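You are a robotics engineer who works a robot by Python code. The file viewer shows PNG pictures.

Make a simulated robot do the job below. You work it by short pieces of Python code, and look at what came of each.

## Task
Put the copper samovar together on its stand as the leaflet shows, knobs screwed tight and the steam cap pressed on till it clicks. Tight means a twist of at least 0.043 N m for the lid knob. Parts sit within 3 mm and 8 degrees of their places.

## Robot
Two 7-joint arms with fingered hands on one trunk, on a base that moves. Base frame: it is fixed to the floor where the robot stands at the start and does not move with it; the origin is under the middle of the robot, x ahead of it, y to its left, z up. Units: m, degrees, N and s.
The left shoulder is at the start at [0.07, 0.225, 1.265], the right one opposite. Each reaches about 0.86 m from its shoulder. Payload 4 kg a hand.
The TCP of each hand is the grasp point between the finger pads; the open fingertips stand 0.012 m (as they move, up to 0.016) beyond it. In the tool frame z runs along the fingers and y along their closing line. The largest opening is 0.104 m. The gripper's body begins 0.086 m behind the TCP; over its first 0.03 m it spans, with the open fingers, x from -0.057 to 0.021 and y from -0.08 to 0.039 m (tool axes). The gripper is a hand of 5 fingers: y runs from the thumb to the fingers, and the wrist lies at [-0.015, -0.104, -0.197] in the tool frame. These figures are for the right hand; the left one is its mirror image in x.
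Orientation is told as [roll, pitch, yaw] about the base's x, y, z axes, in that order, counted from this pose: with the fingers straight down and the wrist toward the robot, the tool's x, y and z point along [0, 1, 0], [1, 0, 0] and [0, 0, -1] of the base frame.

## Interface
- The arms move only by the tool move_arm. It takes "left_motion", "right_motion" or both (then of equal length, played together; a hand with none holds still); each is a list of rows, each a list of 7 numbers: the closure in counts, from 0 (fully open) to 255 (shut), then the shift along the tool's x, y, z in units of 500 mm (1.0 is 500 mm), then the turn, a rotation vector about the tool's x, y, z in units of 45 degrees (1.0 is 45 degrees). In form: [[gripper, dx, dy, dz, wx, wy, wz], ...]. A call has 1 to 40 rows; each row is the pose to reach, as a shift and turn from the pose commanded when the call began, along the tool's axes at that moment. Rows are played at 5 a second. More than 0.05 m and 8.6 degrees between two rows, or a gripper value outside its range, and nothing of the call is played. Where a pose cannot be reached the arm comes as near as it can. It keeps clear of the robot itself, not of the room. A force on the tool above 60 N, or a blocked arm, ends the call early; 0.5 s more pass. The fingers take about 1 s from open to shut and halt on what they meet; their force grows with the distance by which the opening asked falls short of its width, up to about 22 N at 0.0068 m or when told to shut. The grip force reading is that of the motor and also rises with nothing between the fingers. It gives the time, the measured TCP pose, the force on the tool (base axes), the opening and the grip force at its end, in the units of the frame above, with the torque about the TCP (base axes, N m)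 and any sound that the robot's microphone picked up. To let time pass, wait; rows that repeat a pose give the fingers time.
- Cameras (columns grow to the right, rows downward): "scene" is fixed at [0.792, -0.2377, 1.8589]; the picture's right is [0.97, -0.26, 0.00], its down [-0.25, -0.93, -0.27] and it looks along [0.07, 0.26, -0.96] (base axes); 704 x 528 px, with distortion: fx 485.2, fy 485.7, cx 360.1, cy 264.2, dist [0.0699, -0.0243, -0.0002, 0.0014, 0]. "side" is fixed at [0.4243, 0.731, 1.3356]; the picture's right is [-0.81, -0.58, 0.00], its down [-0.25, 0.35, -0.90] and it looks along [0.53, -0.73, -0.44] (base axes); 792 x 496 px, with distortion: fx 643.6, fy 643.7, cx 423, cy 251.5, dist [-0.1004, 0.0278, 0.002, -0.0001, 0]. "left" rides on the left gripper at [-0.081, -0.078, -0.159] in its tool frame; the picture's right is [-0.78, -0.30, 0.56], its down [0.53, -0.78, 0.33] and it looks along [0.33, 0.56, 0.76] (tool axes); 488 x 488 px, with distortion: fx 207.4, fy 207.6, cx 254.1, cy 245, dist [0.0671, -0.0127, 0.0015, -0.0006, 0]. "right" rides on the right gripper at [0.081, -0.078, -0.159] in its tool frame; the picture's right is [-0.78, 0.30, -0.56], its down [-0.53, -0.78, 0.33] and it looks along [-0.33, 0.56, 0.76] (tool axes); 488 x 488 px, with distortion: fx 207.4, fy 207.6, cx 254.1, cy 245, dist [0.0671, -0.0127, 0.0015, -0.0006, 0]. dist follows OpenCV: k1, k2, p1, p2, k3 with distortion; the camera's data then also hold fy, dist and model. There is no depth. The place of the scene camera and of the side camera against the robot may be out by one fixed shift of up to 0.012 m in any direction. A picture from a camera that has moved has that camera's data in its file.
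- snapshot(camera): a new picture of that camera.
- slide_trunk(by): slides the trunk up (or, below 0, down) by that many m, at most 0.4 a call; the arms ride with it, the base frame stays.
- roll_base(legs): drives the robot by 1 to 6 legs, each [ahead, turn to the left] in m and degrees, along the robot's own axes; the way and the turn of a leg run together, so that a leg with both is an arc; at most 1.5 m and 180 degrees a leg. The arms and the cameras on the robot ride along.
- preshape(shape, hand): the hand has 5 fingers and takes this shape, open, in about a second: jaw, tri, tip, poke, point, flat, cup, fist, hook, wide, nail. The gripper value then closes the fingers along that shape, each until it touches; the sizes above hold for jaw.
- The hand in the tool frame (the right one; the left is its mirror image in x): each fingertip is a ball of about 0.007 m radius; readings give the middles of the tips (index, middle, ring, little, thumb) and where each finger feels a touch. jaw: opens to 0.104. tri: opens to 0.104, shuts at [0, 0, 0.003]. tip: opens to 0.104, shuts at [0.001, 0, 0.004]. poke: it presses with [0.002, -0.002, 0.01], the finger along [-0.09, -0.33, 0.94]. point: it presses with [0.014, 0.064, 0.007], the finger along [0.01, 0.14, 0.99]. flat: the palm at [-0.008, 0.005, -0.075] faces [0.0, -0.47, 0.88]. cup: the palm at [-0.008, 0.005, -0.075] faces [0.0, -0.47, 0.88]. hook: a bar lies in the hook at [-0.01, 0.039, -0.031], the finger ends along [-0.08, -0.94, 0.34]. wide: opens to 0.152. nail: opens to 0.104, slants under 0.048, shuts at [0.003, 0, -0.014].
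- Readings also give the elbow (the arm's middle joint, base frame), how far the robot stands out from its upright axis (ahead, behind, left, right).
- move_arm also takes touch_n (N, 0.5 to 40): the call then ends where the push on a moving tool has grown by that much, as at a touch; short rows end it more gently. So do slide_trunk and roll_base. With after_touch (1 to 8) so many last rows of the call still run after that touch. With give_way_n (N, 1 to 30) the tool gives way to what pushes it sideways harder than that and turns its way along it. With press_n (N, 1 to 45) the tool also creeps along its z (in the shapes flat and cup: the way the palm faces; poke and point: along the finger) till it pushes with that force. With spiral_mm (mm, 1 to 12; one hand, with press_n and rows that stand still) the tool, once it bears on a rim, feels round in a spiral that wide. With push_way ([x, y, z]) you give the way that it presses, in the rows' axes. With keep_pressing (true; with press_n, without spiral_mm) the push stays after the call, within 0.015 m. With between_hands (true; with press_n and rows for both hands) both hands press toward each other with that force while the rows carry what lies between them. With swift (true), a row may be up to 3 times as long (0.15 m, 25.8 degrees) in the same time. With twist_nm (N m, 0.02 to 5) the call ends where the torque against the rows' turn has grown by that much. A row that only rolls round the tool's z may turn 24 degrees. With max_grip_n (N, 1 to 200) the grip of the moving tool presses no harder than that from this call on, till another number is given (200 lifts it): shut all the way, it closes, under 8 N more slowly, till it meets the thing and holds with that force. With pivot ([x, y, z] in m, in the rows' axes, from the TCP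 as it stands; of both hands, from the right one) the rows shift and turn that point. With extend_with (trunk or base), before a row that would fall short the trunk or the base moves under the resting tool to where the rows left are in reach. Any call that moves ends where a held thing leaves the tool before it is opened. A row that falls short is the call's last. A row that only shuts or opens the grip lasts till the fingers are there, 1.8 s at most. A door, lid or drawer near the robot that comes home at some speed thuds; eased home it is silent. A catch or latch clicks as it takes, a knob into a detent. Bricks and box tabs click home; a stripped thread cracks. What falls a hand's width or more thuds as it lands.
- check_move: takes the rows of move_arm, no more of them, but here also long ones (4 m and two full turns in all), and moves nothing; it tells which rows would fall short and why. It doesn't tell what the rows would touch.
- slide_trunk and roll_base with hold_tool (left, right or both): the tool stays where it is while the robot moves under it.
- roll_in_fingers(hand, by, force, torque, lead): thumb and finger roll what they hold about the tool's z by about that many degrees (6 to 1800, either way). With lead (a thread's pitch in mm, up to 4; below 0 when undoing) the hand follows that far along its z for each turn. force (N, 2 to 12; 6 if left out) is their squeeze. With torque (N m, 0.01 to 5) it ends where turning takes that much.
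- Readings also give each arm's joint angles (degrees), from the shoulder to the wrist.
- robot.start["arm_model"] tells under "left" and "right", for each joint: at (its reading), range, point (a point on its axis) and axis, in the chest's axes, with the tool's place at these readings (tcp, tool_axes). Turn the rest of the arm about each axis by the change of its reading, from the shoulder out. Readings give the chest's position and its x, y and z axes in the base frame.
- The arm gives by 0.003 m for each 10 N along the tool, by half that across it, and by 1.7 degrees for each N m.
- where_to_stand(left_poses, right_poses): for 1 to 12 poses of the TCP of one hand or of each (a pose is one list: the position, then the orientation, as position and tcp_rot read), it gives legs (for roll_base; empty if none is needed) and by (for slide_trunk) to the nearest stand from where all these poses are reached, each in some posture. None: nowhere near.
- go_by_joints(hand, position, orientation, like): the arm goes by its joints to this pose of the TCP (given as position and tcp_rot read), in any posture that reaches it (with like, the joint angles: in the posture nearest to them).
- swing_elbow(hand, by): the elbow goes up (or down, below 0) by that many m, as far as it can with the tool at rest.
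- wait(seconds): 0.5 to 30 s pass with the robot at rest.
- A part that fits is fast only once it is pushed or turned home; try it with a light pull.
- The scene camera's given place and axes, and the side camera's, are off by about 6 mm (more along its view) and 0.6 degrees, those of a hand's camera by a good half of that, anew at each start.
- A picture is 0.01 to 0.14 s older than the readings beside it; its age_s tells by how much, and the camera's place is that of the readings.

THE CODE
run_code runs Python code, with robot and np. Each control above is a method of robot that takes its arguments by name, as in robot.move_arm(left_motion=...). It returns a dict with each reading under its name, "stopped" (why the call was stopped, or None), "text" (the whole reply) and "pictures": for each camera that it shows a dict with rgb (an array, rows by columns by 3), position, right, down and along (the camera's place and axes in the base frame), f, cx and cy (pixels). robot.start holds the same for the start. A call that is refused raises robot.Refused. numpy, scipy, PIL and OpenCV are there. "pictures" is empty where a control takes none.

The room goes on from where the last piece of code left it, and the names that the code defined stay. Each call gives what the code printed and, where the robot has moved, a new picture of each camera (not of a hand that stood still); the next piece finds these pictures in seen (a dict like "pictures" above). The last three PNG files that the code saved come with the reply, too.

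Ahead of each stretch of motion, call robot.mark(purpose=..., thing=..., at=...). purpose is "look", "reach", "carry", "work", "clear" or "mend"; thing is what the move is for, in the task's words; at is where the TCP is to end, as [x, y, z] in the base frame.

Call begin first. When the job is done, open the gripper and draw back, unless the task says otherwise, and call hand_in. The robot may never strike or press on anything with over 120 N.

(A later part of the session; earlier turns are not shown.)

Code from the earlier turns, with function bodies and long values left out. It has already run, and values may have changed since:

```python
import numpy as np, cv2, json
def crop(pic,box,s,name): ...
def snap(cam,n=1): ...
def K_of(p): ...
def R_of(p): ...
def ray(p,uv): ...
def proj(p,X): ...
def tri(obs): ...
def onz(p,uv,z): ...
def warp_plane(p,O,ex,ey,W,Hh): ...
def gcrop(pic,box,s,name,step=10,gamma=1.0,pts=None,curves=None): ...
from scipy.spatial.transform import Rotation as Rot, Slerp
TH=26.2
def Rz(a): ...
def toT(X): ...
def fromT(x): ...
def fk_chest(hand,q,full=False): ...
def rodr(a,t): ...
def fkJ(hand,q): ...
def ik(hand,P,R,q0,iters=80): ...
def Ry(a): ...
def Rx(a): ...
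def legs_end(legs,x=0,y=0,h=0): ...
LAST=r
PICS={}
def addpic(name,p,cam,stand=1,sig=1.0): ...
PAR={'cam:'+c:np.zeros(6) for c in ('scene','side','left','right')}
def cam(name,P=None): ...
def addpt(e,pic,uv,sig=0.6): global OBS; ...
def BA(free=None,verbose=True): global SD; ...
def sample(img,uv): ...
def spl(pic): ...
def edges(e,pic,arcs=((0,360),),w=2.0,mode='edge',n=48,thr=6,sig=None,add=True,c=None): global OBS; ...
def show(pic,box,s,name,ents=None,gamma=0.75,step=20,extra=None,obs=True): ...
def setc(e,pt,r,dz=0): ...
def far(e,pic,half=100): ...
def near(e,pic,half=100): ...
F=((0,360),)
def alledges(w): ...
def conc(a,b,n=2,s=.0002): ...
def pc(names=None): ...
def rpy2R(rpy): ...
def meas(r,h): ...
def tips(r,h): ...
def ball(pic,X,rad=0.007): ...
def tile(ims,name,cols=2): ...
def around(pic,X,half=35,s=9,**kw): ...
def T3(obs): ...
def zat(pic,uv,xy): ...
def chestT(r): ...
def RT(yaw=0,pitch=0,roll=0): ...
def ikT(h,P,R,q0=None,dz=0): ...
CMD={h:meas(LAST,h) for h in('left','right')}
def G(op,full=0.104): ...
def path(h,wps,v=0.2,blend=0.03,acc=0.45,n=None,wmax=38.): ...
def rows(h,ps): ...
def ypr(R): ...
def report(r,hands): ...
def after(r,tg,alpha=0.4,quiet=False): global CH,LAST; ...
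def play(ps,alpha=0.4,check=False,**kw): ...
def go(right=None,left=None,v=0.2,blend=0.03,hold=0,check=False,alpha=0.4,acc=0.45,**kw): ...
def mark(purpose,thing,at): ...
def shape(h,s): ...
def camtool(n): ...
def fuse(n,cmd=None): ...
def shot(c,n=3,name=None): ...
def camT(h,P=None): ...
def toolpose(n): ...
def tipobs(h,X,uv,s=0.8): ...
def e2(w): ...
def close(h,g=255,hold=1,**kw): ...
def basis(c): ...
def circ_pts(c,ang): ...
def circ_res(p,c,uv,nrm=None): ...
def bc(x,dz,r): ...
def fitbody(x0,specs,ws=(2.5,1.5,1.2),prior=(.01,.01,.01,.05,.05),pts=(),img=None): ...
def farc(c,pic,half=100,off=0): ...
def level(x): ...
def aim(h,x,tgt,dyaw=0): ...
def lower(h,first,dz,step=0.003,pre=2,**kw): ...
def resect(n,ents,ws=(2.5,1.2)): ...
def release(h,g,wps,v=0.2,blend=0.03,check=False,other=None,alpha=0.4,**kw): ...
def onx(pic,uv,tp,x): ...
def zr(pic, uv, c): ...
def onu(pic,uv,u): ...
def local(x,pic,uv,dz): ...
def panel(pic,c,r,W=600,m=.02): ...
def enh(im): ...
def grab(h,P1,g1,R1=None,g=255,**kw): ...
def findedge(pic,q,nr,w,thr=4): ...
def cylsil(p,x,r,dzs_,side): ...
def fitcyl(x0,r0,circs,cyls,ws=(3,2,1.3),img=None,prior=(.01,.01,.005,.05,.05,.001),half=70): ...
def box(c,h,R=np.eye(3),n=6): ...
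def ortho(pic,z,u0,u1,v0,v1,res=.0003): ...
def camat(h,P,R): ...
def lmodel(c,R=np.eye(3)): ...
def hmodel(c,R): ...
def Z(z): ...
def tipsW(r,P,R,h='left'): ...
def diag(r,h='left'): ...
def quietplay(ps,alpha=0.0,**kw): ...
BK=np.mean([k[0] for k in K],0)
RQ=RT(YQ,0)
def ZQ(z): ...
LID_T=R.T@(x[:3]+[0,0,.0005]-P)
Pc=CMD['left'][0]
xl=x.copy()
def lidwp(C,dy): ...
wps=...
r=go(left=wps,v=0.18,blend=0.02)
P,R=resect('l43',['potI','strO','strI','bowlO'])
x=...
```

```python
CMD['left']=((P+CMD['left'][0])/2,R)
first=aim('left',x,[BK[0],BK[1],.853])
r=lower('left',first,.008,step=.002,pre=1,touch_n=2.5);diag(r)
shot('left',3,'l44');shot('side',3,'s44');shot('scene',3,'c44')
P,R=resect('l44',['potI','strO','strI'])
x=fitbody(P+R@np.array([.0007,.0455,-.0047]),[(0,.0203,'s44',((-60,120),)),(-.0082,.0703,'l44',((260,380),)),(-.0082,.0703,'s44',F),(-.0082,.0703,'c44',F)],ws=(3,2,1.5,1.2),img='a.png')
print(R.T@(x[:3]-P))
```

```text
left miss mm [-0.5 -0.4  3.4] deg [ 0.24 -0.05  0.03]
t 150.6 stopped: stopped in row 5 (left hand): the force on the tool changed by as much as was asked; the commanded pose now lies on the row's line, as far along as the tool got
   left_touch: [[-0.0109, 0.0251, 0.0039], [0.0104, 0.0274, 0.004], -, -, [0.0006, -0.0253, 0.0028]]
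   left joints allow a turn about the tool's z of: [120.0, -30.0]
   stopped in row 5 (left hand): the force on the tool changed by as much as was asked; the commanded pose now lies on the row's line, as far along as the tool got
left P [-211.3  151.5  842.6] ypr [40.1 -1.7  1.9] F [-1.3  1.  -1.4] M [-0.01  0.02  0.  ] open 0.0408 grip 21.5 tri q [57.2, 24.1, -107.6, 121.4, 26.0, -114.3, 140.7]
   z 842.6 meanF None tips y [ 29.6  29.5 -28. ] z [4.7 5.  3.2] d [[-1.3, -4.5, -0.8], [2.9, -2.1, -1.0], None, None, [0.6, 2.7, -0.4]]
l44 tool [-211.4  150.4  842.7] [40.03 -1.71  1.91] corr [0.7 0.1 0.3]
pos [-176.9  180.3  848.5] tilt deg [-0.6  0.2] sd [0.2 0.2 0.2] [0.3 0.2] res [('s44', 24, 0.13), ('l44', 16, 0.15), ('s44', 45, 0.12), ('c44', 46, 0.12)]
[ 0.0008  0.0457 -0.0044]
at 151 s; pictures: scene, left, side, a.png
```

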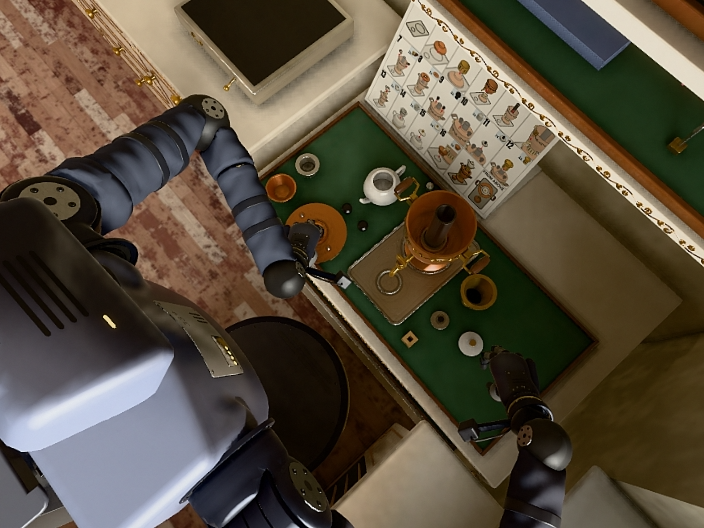

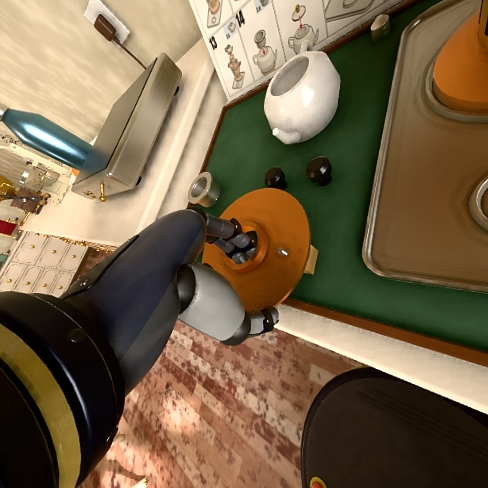

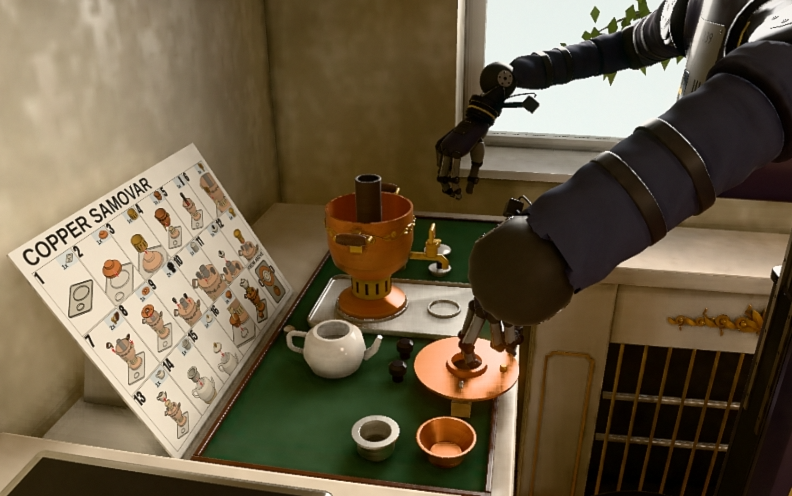

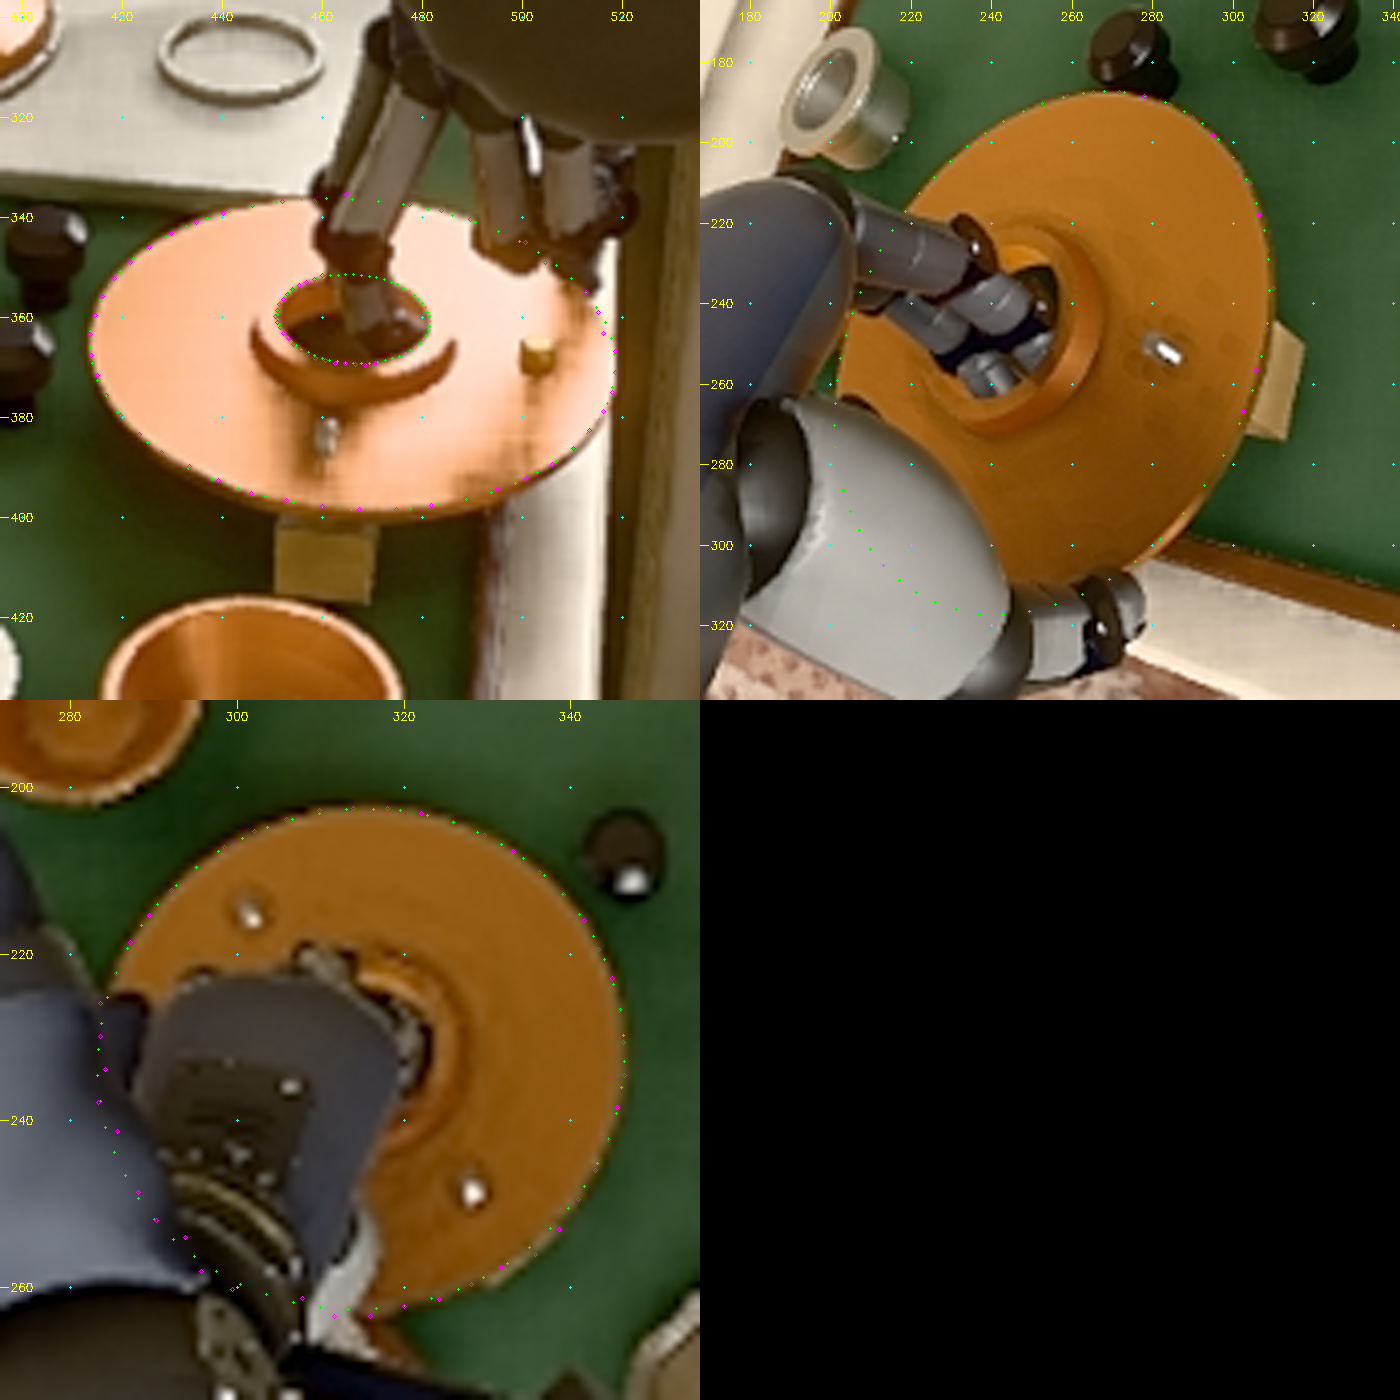

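```python
from scipy.optimize import fsolve
TIPS={'left':(np.array([-.0082,.039,.0038]),np.array([-.0002,-.0397,.0031])),'right':(np.array([.0085,.039,.0038]),np.array([.0003,-.0397,.0031]))}
def Spose(h,C,delta=0,psi=0,roll=21,dz=-.0124):
    s=1 if h=='left' else -1;ti,tt=TIPS[h]
    def f(p):
        R=RT(p[3],p[4],-s*roll);a=p[:3]+R@ti;b=p[:3]+R@tt
        return [np.hypot(*a[:2])-.0768,np.hypot(*b[:2])-.0778,a[0]+b[0],a[2]-dz,b[2]-dz]
    p=fsolve(f,[0,s*.07,0,0,0]);R=RT(p[3],p[4],-s*roll);P=p[:3]+[0,s*delta,0]
    return np.array(C)+Rz(psi)@P,Rz(psi)@R
LC=np.array([BK[0],BK[1],.8474])
for h in('left','right'):
    p,R_=Spose(h,LC);print(h,p,ypr(R_),camat(h,p,R_)['position'])
P,R=toolpose('l44');CMD['left']=((P+CMD['left'][0])/2,R)
P=CMD['left'][0]
pl,Rl=Spose('left',LC,.010);pr,Rr=Spose('right',LC,.010)
up=P+[0,0,.034]
wl=[(up+[.004,.012,.012],RT(36),G(.064)),(pl+[-.003,-.01,.05],RT(10,1,-15),G(.064)),(pl+[0,0,.02],Rl,G(.064)),(pl,Rl,G(.064))]
wr=[([-.19,-.19,.96],RT(30,0,5),G(.04)),([-.22,-.03,.965],RT(5,0,15),G(.064)),([-.195,.075,.90],Rr,G(.064)),(pr+[0,-.003,.02],Rr,G(.064)),(pr,Rr,G(.064))]
sv=dict(CMD)
CMD['left']=(P,R)
go(left=[(up,None,G(.064))]+wl,right=wr,v=0.22,check=True)
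```

```text
left [-0.1762  0.2526  0.8367] [  4.7569   1.611  -21.    ] [-0.2481  0.2284  1.0161]
right [-0.1762  0.1093  0.8366] [-4.8914  1.6632 21.    ] [-0.2499  0.1351  1.0195]
right hand would fall short: row 6, 7, 8, 9 (row 6: joint 4 at its end (1 is at the shoulder); short by 0.022 m and 4.0 degrees; the last pose is in reach with the trunk moved by 0.05 m; with extend_with the robot looks for a place from which the rows are in reach)
left fingertips at the last pose, as now bent (base frame): [[0.781, 0.205, 0.834], [0.774, 0.219, 0.828], [0.724, 0.237, 0.888], [0.717, 0.247, 0.888], [0.727, 0.182, 0.834]]
right fingertips at the last pose, as now bent (base frame): [[0.838, 0.066, 0.835], [0.844, 0.05, 0.828], [0.835, 0.008, 0.879], [0.839, -0.004, 0.881], [0.807, 0.044, 0.833]]
at 151 s; pictures: scene, side
```

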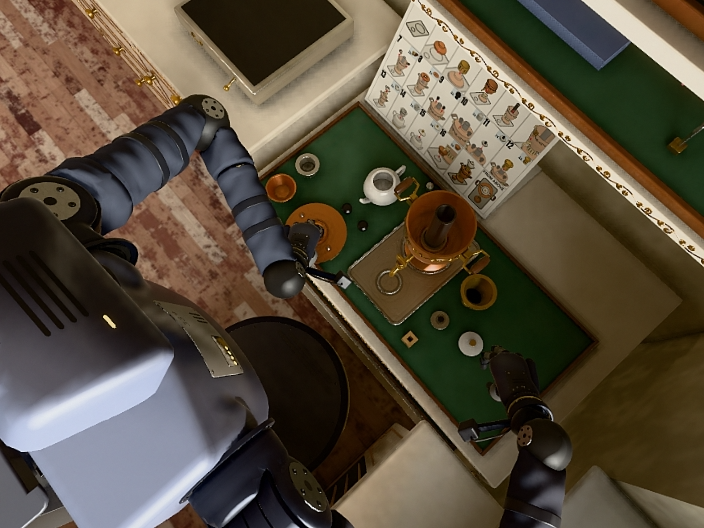

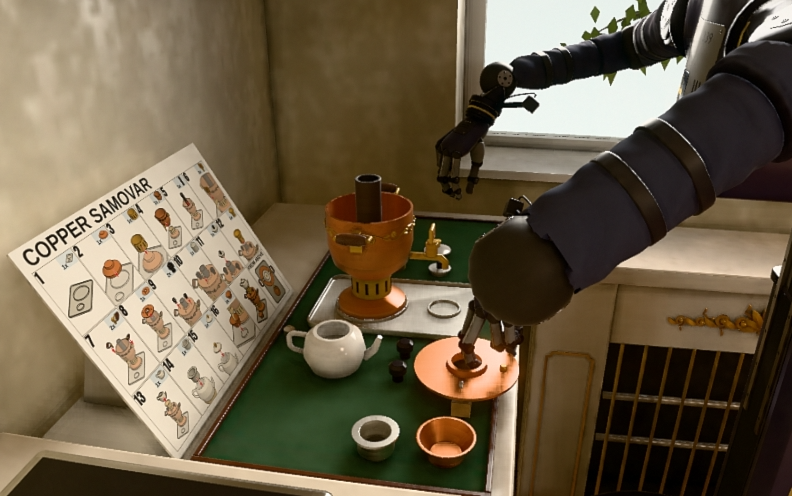

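```python
wr=[([-.185,-.19,.915],RT(35,0,4),G(.024)),([-.212,-.07,.892],RT(15,0,10),G(.03)),([-.208,.03,.885],RT(3,1,16),G(.05)),([-.185,.088,.868],Rr,G(.064)),(pr+[0,0,.012],Rr,G(.064)),(pr,Rr,G(.064))]
go(left=[(up,None,G(.064))]+wl,right=wr,v=0.22,check=True)
AXC=np.array([-.0018,-.0081,.9836])
carry=[LC+[0,0,.03],[-.165,.181,.95],[-.12,.165,1.04],[-.07,.10,1.078],[-.002,-.008,1.075],[-.002,-.008,1.055]]
for C in carry:
    o=[]
    for h in('left','right'):
        q,err,mg,pts=ikT(h,*Spose(h,C));o.append((np.round(q).astype(int).tolist(),round(float(err),4),round(float(mg),1)))
    print(np.round(C,3),o)
```

```text
every row is in reach
left fingertips at the last pose, as now bent (base frame): [[0.781, 0.205, 0.834], [0.774, 0.219, 0.828], [0.724, 0.237, 0.888], [0.717, 0.247, 0.888], [0.727, 0.182, 0.834]]
right fingertips at the last pose, as now bent (base frame): [[0.838, 0.066, 0.835], [0.844, 0.05, 0.828], [0.835, 0.008, 0.879], [0.839, -0.004, 0.881], [0.807, 0.044, 0.833]]
[-0.176  0.181  0.877] [([26, 71, -70, 129, 13, -44, 93], 0.0, 14.7), ([8, 9, -55, 117, -11, -81, 70], 0.0, 27.4)]
[-0.165  0.181  0.95 ] [([40, 76, -72, 137, 27, -49, 89], 0.0, 7.3), ([20, 9, -57, 123, -3, -95, 73], 0.0, 20.2)]
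[-0.12   0.165  1.04 ] [([63, 72, -73, 136, 49, -60, 82], 0.0, 8.1), ([70, 22, -82, 124, 35, -91, 108], 0.0, 19.9)]
[-0.07   0.1    1.078] [([74, 56, -76, 128, 53, -70, 86], 0.0, 16.5), ([76, 35, -78, 123, 46, -82, 99], 0.0, 21.2)]
[-0.002 -0.008  1.075] [([78, 32, -79, 108, 49, -73, 89], 0.0, 35.6), ([65, 47, -62, 114, 52, -73, 74], 0.0, 30.0)]
[-0.002 -0.008  1.055] [([74, 32, -78, 108, 46, -72, 88], 0.0, 35.9), ([60, 46, -60, 114, 49, -73, 73], 0.0, 30.4)]
at 151 s; pictures: scene, side
```

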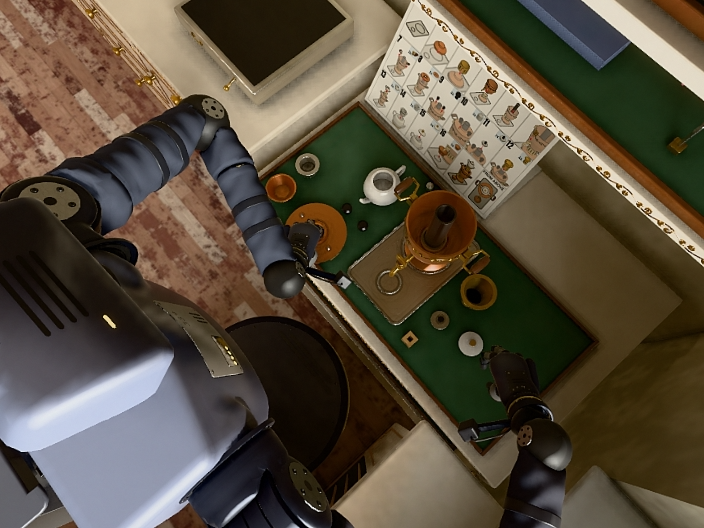

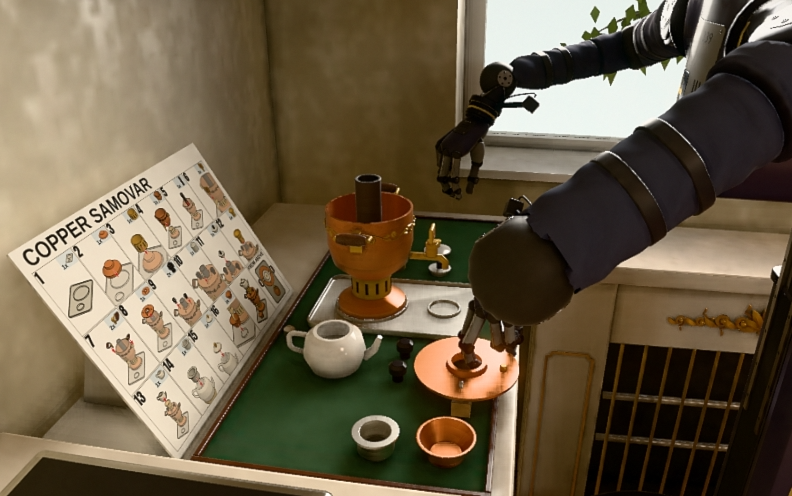

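```python
mark('clear','lid',up)
r=release('left',G(.064),[(up,None,G(.064))],v=0.1)
shot('side',3,'s45');shot('scene',3,'c45')
x=fitbody(LC,[(0,.0203,'s45',F),(-.0082,.0703,'s45',F),(-.0082,.0703,'c45',F)],ws=(3,2,1.5,1.2))
ok=np.abs(x[3:]).max()<.03 and np.linalg.norm(x[:3]-LC)<.004 and not r['stopped']
print(ok)
if ok:
    mark('reach','lid',pr)
    r=go(left=wl,right=wr,v=0.22)
    print(r['left_fingertips'],r['right_fingertips'])
    shot('left',3,'l46');shot('right',3,'r46');shot('side',3,'s46');shot('scene',3,'c46')
```

```text
left miss mm [-0.4  0.5 -1. ] deg [ 0.05 -0.07  0.17]
t 152.7 stopped: None
   left joints allow a turn about the tool's z of: [110.0, -20.0]
left P [-211.8  151.5  875.7] ypr [40.2 -1.8  1.9] F [ 0.2 -0.1  0.3] M [ 0.   -0.02  0.01] open 0.0655 grip 0.0 tri q [65.5, 22.6, -110.5, 125.7, 34.8, -115.2, 146.2]
pos [-176.7  180.1  848.2] tilt deg [0.  0.2] sd [0.1 0.3 0.2] [0.3 0.2] res [('s45', 48, 0.09), ('s45', 46, 0.11), ('c45', 46, 0.15)]
True
right miss mm [-0.2 -0.5  0.2] deg [-0.1  -0.05 -0.01]
left miss mm [ 0.9  1.9 -0.2] deg [-0.03  0.39  0.44]
t 155.7 stopped: None
   left joints allow a turn about the tool's z of: [40.0, -100.0]
   right joints allow a turn about the tool's z of: [30.0, -80.0]
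right P [-176.4   98.7  836.8] ypr [-4.9  1.6 20.9] F [-0.8  0.5  0.2] M [-0.    0.02  0.01] open 0.0633 grip 0.0 tri q [4.6, 10.2, -52.7, 113.8, -12.6, -74.7, 68.3]
left P [-175.3  264.6  836.5] ypr [  5.2   2.  -21. ] F [-1.2  0.4 -0.3] M [-0.   -0.03  0.  ] open 0.0655 grip 0.0 tri q [70.3, 68.2, -124.1, 124.3, -4.1, -39.1, 121.6]
[[-0.0077, 0.0398, 0.0039], [0.0084, 0.0387, 0.004], [0.0261, -0.0067, -0.0556], [0.0361, -0.0085, -0.0621], [0.0004, -0.04, 0.0024]] [[0.0094, 0.0388, 0.0038], [-0.0082, 0.0388, 0.0045], [-0.025, -0.0077, -0.0557], [-0.0368, -0.0085, -0.0622], [0.0003, -0.0392, 0.0035]]
at 156 s; pictures: scene, right, left, side
```

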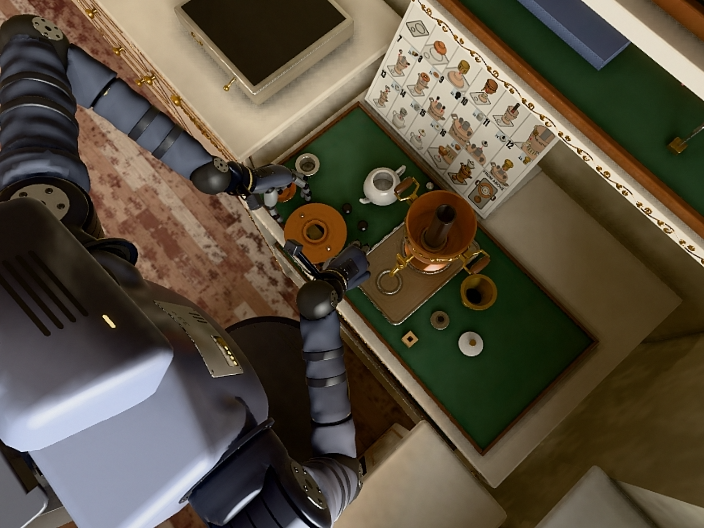

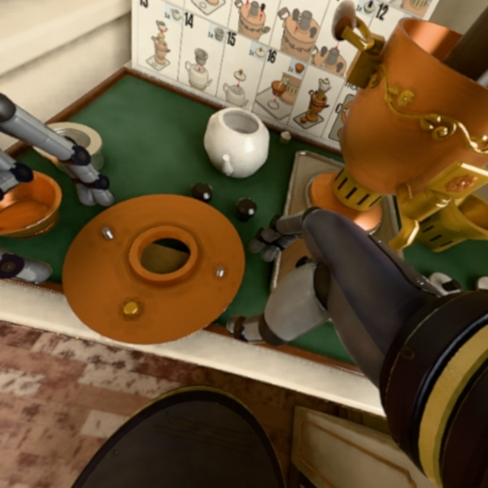

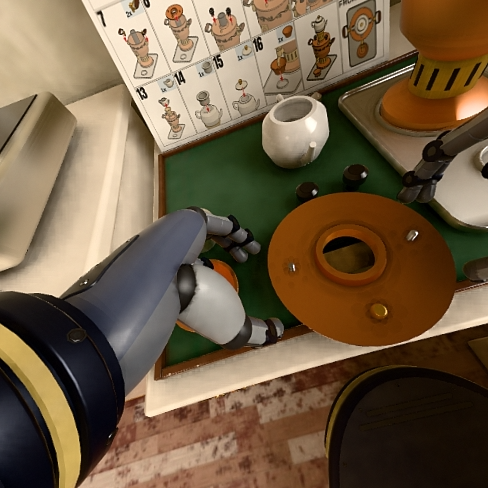

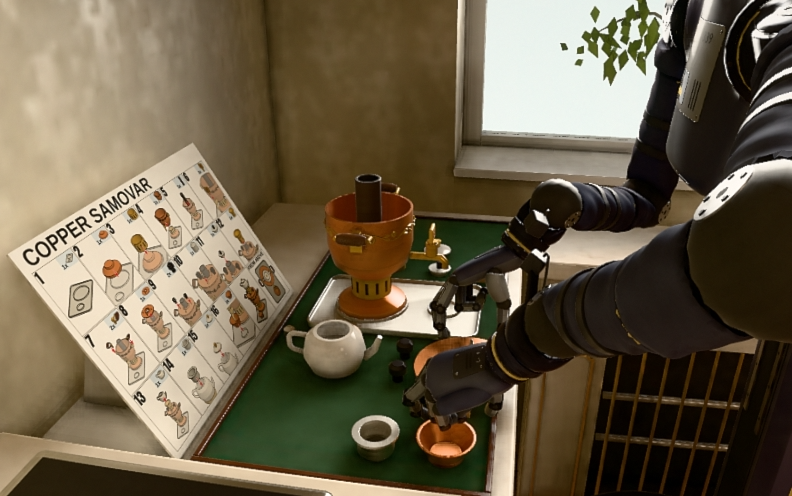

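```python
PAR['c:lid2I']=np.array([-.1767,.1801,.8480,.0203]);PAR['c:lid2O']=np.array([-.1767,.1801,.8398,.0703])
for pic in('s45','c45'):
    edges('lid2I',pic,w=1.5);edges('lid2O',pic,w=1.5,arcs=F if pic[0]=='c' else far('lid2O',pic,100))
conc('lid2I','lid2O') if False else None
resect('l46',['potI','lid2I',('lid2O','far',110),'foot2O'],ws=(3,2,1.2))
resect('r46',['potI','lid2I',('lid2O','far',110),'strO'],ws=(3,2,1.2))
BA(free=['pic:l46','pic:r46','c:lid2I','c:lid2O'],verbose=False)
print(PAR['c:lid2I'],PAR['c:lid2O'])
for n in('l46','r46'):
    P,R=toolpose(n);print(n,(P*1e3).round(1),ypr(R).round(2))
    h=PICS[n]['cam'];tp_=np.array(LAST[h+'_fingertips'])
    print('  rel',[((P+R@t-PAR['c:lid2O'][:3])*1e3).round(1) for t in tp_[[0,4]]])
ex={n:[ball(n,toolpose(m)[0]+toolpose(m)[1]@np.array(LAST[PICS[m]['cam']+'_fingertips'][i]),rr) for m in('l46','r46') for i,rr in((0,.0065),(4,.0075))] for n in('l46','r46')}
tile([show('l46',(220,150,488,370),4,None,ents=['lid2I','lid2O'],extra=ex['l46']),show('r46',(0,150,290,370),4,None,ents=['lid2I','lid2O'],extra=ex['r46'])],'a.png',1)
```

```text
l46 tool [-176.8  263.   836.1] [  5.07   1.88 -21.  ] corr [-0.3 -0.2  0.2]
r46 tool [-175.7   98.9  836.7] [-4.85  1.45 20.95] corr [0.9 0.1 0.5]
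[-0.1768  0.1802  0.8483  0.0206] [-0.1767  0.1801  0.8402  0.0703]
l46 [-176.9  263.1  836.4] [  5.07   1.93 -21.  ]
  rel [array([40.1, 78. , -6. ]), array([-40.1,  79. ,  -4.8])]
r46 [-175.8   98.9  837. ] [-4.88  1.51 20.92]
  rel [array([ 40.4, -74.3,  -4.4]), array([-38.1, -76.3,  -5.3])]
at 156 s; pictures: a.png
```

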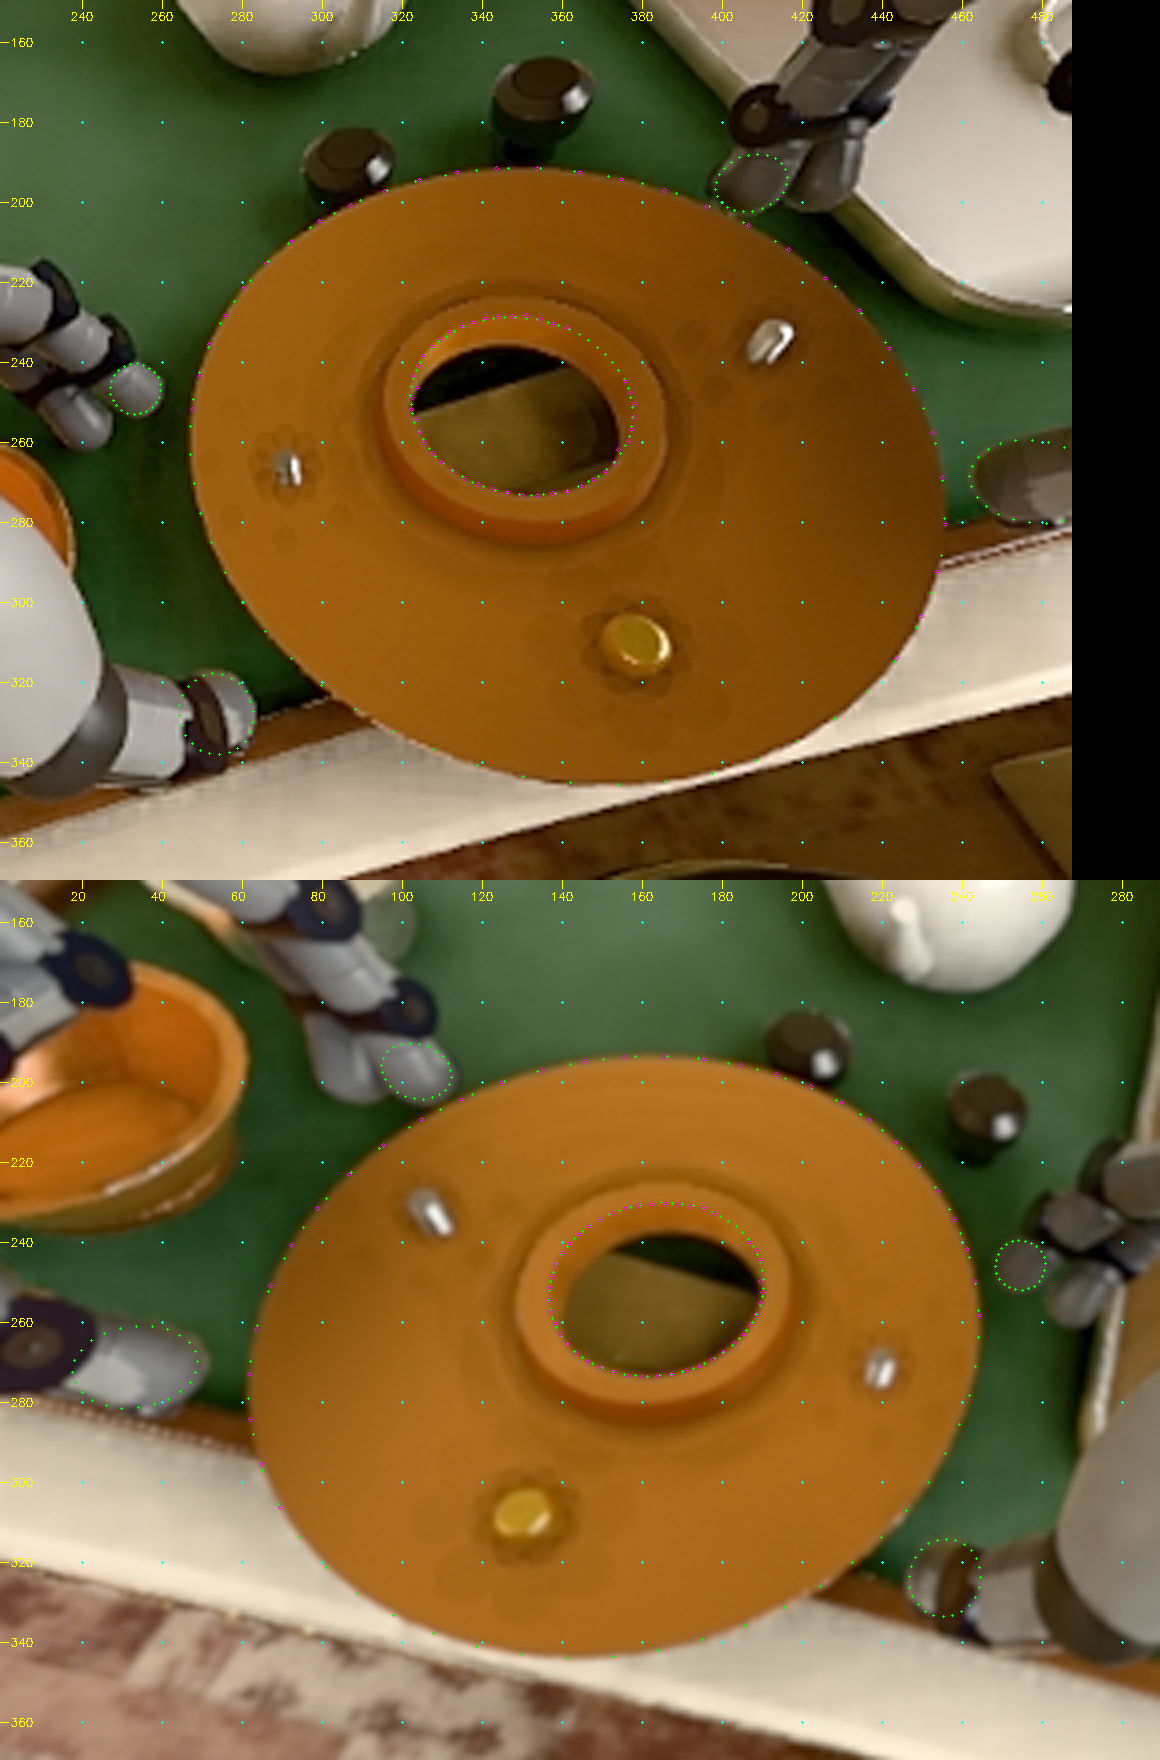

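```python
TIPS={'left':(np.array([-.0080,.0394,.0038]),np.array([.0,-.0398,.0028])),'right':(np.array([.0089,.0388,.0038]),np.array([.0003,-.0394,.0033]))}
LC=PAR['c:lid2I'][:3].copy()
CMD['left']=toolpose('l46');CMD['right']=toolpose('r46')
gS=G(.064)
def Srows(seq,psi=0):
    return {h:[Spose(h,C,d,psi,dz=-.0120)+(gS,) for C,d in seq] for h in('left','right')}
def diag2(r):
    for h in('left','right'):
        tp_=np.array(r[h+'_fingertips']);P,R=meas(r,h);mf=r.get(h+'_mean force')
        print(h,'P',(P*1e3).round(1),'meanF',None if mf is None else np.round(Rz(-TH)@np.array(mf),2),'tips',(tp_[[0,4]]*1e3).round(1).tolist(),'d(world)',[None if t is None else (R@(np.array(t)-np.array(p))*1e3).round(1).tolist() for t,p in zip(r.get(h+'_touch',[]),r[h+'_fingertips'])],'g',r[h+'_gripper_force'])
mark('reach','lid',Spose('right',LC)[0])
r=quietplay(Srows([(LC,.006),(LC,.002),(LC,-.001),(LC,-.003),(LC,-.003),(LC,-.003)]));diag2(r)
```

```text
left P [-175.5  250.1  836.5] meanF [ 0.47  0.88 -0.56] tips [[-8.6, 38.4, 3.9], [0.4, -40.0, 2.4]] d(world) [[-3.3, -4.2, 1.6], None, None, None, None] g 0.1
right P [-178.7  110.7  836.5] meanF [-0.12 -0.85  0.07] tips [[8.0, 39.3, 4.4], [-0.2, -39.8, 3.5]] d(world) [] g 0.2
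at 157 s; pictures: scene, right, left, side
```

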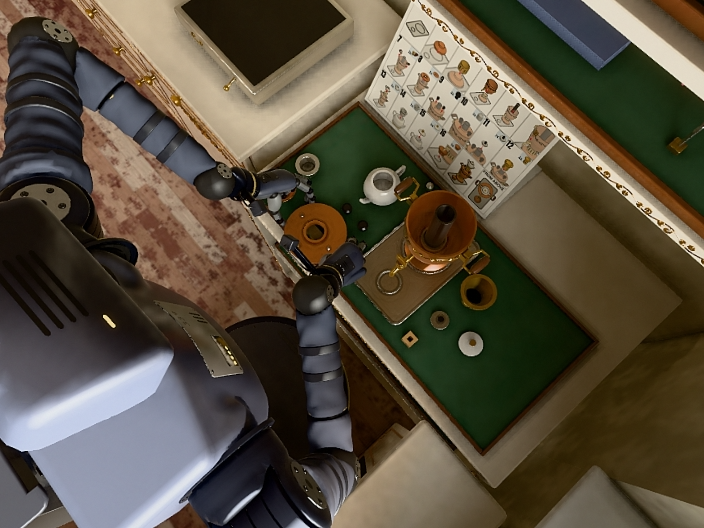

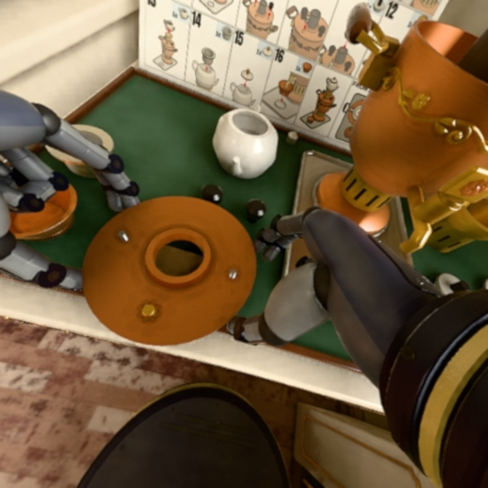

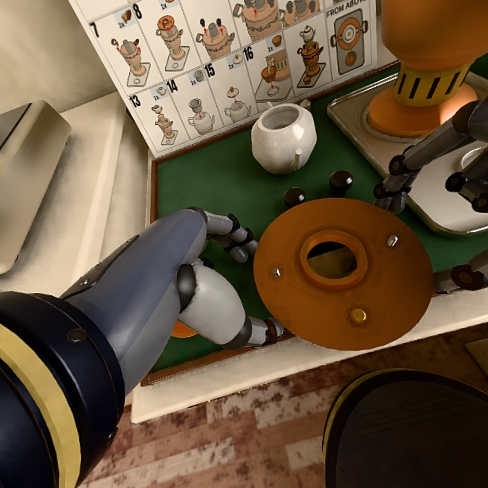

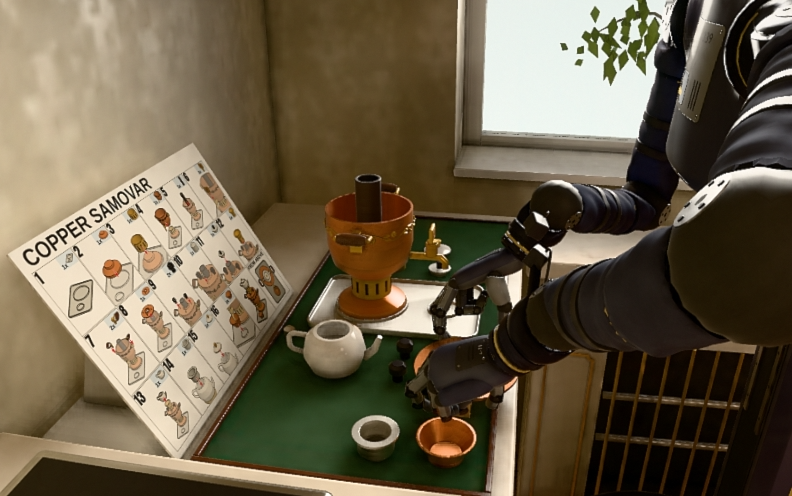

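```python
def Slook(k,xl0,ents_l=('potI','foot2O'),ents_r=('potI','strO'),img='a.png',extra_specs=()):
    l,r_=f'l{k}',f'r{k}'
    shot('left',3,l);shot('right',3,r_);shot('side',3,f's{k}');shot('scene',3,f'c{k}')
    if ents_l: resect(l,list(ents_l))
    if ents_r: resect(r_,list(ents_r))
    c=np.r_[xl0[:3]]
    sp=[(0,.0205,l,F),(0,.0205,r_,F),(-.0081,.0703,l,((-25,20),(140,200),(250,290))),(-.0081,.0703,r_,((-20,25),(160,220),(70,110))),(-.0081,.0703,f'c{k}',F)]+list(extra_specs)
    x=fitbody(xl0,sp,ws=(3,2,1.5,1.2),img=img)
    for n in(l,r_):
        P,R=toolpose(n);h=PICS[n]['cam'];tp_=np.array(LAST[h+'_fingertips']);c=bc(x,-.0081,0);B=basis(c)
        rel=[B@(P+R@t-c[:3]) for t in tp_[[0,4]]]
        print(n,'tool',(P*1e3).round(1),'tips (r,ang,z)',[(round(np.hypot(*q[:2])*1e3,1),round(np.degrees(np.arctan2(q[1],q[0]))),round(q[2]*1e3,1)) for q in rel])
    return x
x=Slook(47,LC)
```

```text
l47 tool [-176.5  248.5  837.4] [  4.61   1.22 -21.1 ] corr [0.1 0.3 1. ]
r47 tool [-177.6  110.4  837. ] [-4.9   2.1  20.82] corr [ 0.2 -0.4  0.4]
pos [-176.7  180.1  848.1] tilt deg [-0.6  0.2] sd [0.1 0.1 0.2] [0.3 0.2] res [('l47', 43, 0.32), ('r47', 45, 0.16), ('l47', 20, 0.15), ('r47', 20, 0.23), ('c47', 44, 0.16)]
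l47 tool [-176.5  248.5  837.4] tips (r,ang,z) [(np.float64(73.4), 58, np.float64(-4.2)), (np.float64(76.1), 122, np.float64(-3.4))]
r47 tool [-177.6  110.4  837. ] tips (r,ang,z) [(np.float64(74.7), -59, np.float64(-6.5)), (np.float64(76.8), -122, np.float64(-4.7))]
at 157 s; pictures: a.png
```

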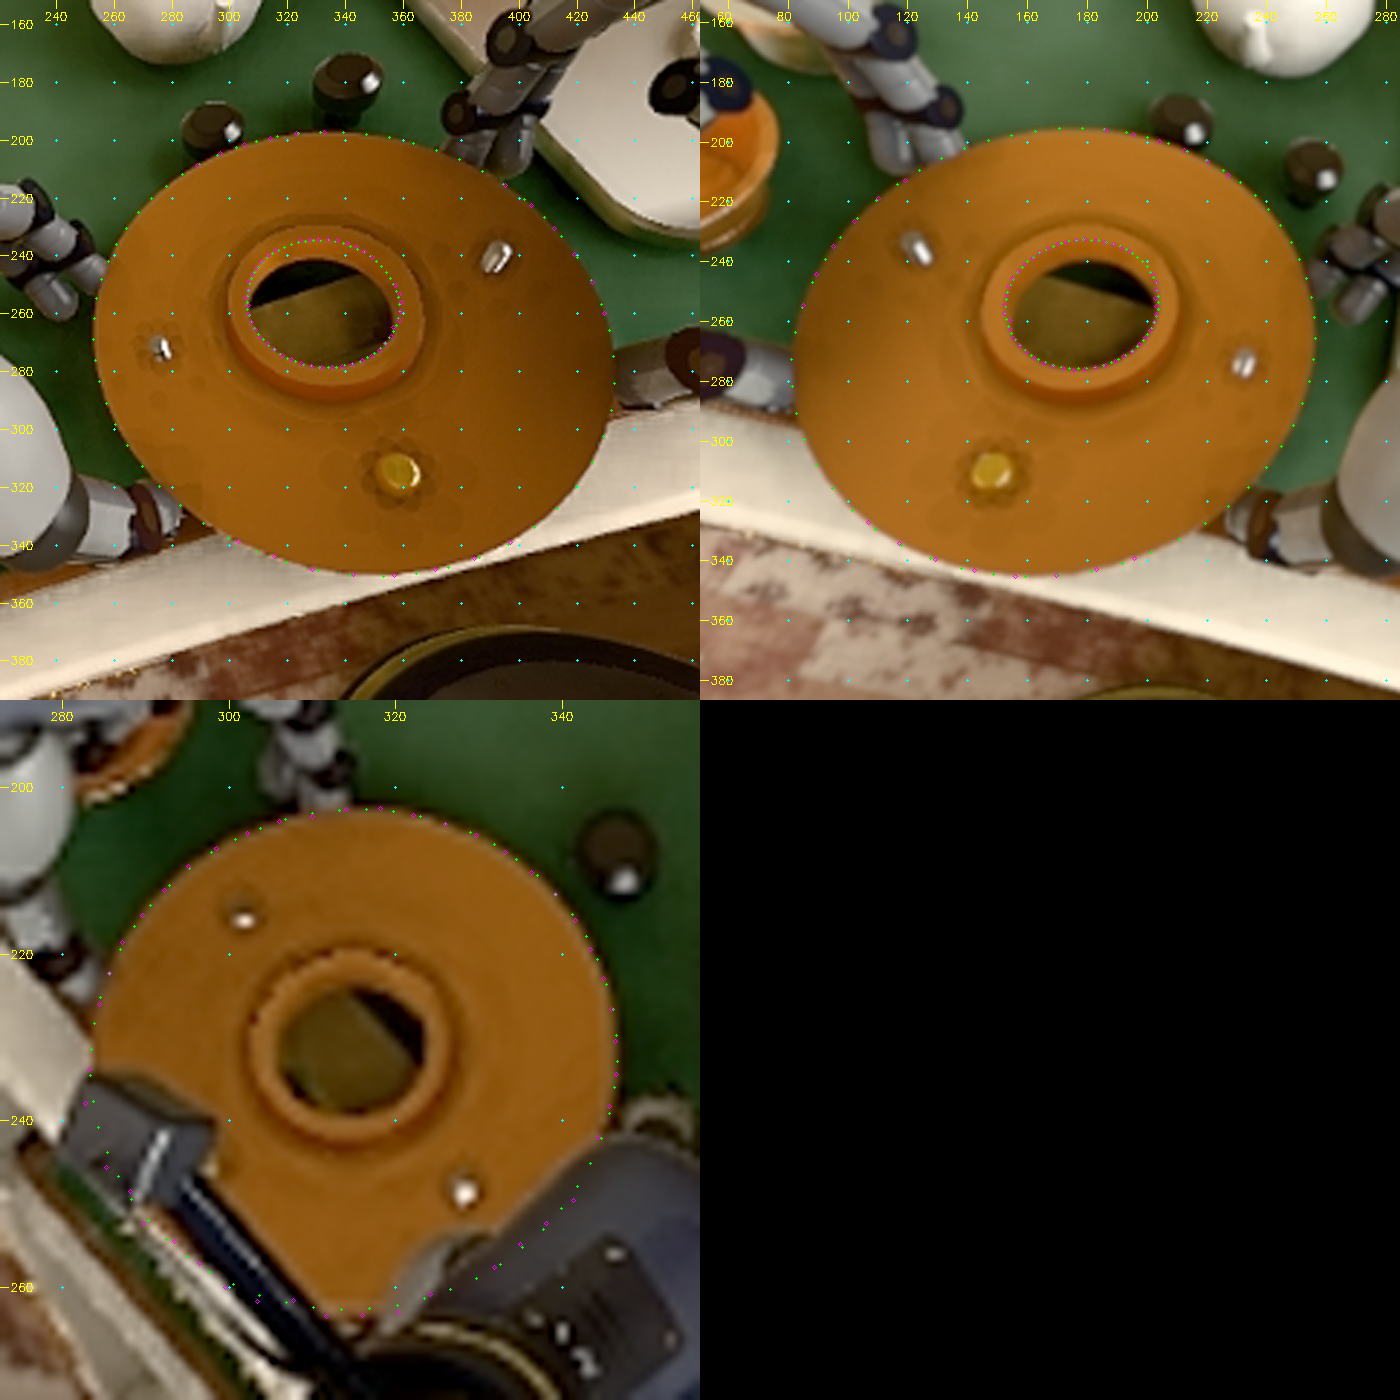

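```python
def Sinc(steps,hold=2,**kw):
    # steps: list of (dC, squeeze, {hand:(dP,rotvec_deg)}) cumulative from now
    ps={}
    for h,s in(('left',1),('right',-1)):
        P,R=CMD[h];o=[]
        for st in steps:
            dC,sq=st[0],st[1];e=st[2].get(h,(0,[0,0,0])) if len(st)>2 else (0,[0,0,0])
            o.append((P+np.array(dC)+[0,-s*sq,0]+np.array(e[0]),Rot.from_rotvec(np.radians(e[1])).as_matrix()@R,gS))
        ps[h]=o+[o[-1]]*hold
    r=quietplay(ps,**kw);diag2(r);return r
adj={'right':([.0008,0,.0012],[0,-.5,0]),'left':([0,0,.0003],[0,0,0])}
r=Sinc([([0,0,0],.001,adj),([0,0,0],.0025,adj)])
```

```text
left P [-175.5  247.3  838.2] meanF [ 0.59  3.13 -0.5 ] tips [[-7.9, 39.5, 3.5], [0.9, -39.5, 3.0]] d(world) [[-3.4, -3.9, 1.8], None, None, None, [2.9, -5.5, 0.5]] g 0.0
right P [-176.6  113.3  838.4] meanF [-0.19 -2.92 -0.23] tips [[8.0, 39.3, 4.4], [-0.3, -41.2, 3.2]] d(world) [[-3.9, 4.8, 1.6], None, None, None, [4.8, 4.0, 0.2]] g 0.2
at 158 s; pictures: scene, side
```

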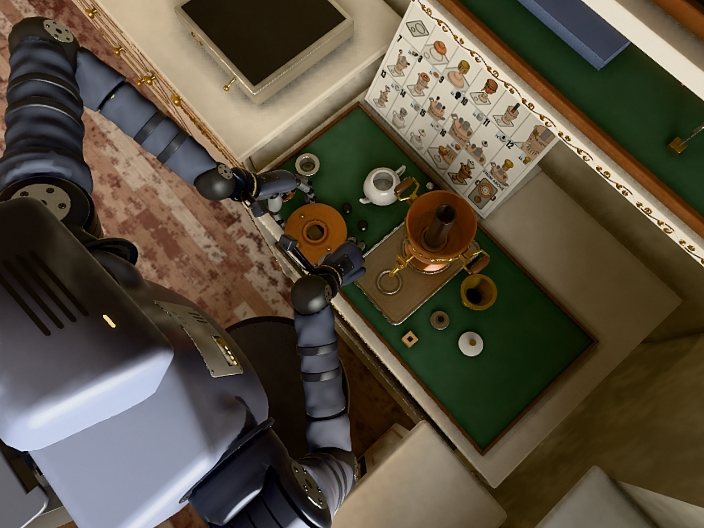

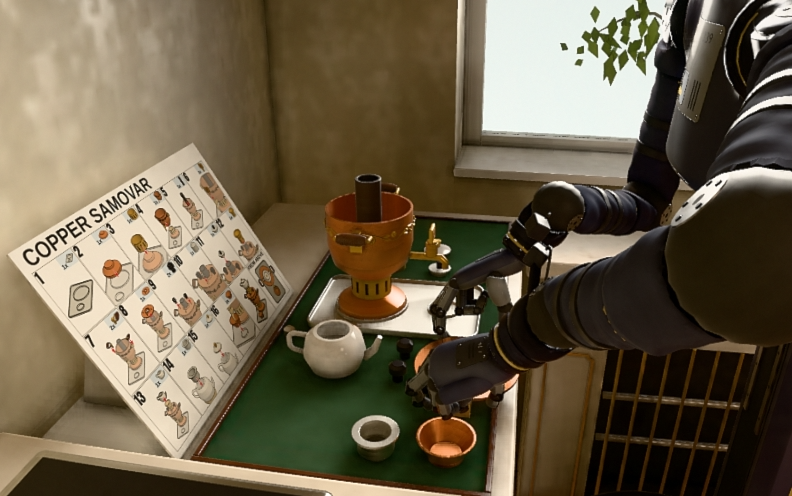

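```python
x=Slook(48,x)
ims=[]
for n,m in(('l48','r48'),('r48','l48')):
    P,R=toolpose(m);tp_=np.array(LAST[PICS[m]['cam']+'_fingertips'])
    for i,rr in((0,.0065),(4,.0075)):
        X=P+R@tp_[i];ims.append(around(n,X,24,14,gamma=0.6,extra=[ball(n,X,rr)]))
tile(ims,'b.png')
```

```text
l48 tool [-176.5  246.5  838.8] [  4.68   1.26 -21.04] corr [-0.1 -0.2  0.7]
r48 tool [-177.2  111.8  837.8] [-5.36  1.48 20.9 ] corr [-0.2 -1.4 -0.1]
pos [-177.1  179.5  848.6] tilt deg [-1.6  0.1] sd [0.1 0.1 0.2] [0.3 0.2] res [('l48', 43, 0.24), ('r48', 45, 0.24), ('l48', 20, 0.2), ('r48', 20, 0.12), ('c48', 41, 0.17)]
l48 tool [-176.5  246.5  838.8] tips (r,ang,z) [(np.float64(73.7), 57, np.float64(-4.0)), (np.float64(74.6), 122, np.float64(-2.6))]
r48 tool [-177.2  111.8  837.8] tips (r,ang,z) [(np.float64(73.7), -58, np.float64(-6.2)), (np.float64(75.4), -123, np.float64(-3.7))]
at 158 s; pictures: a.png, b.png
```

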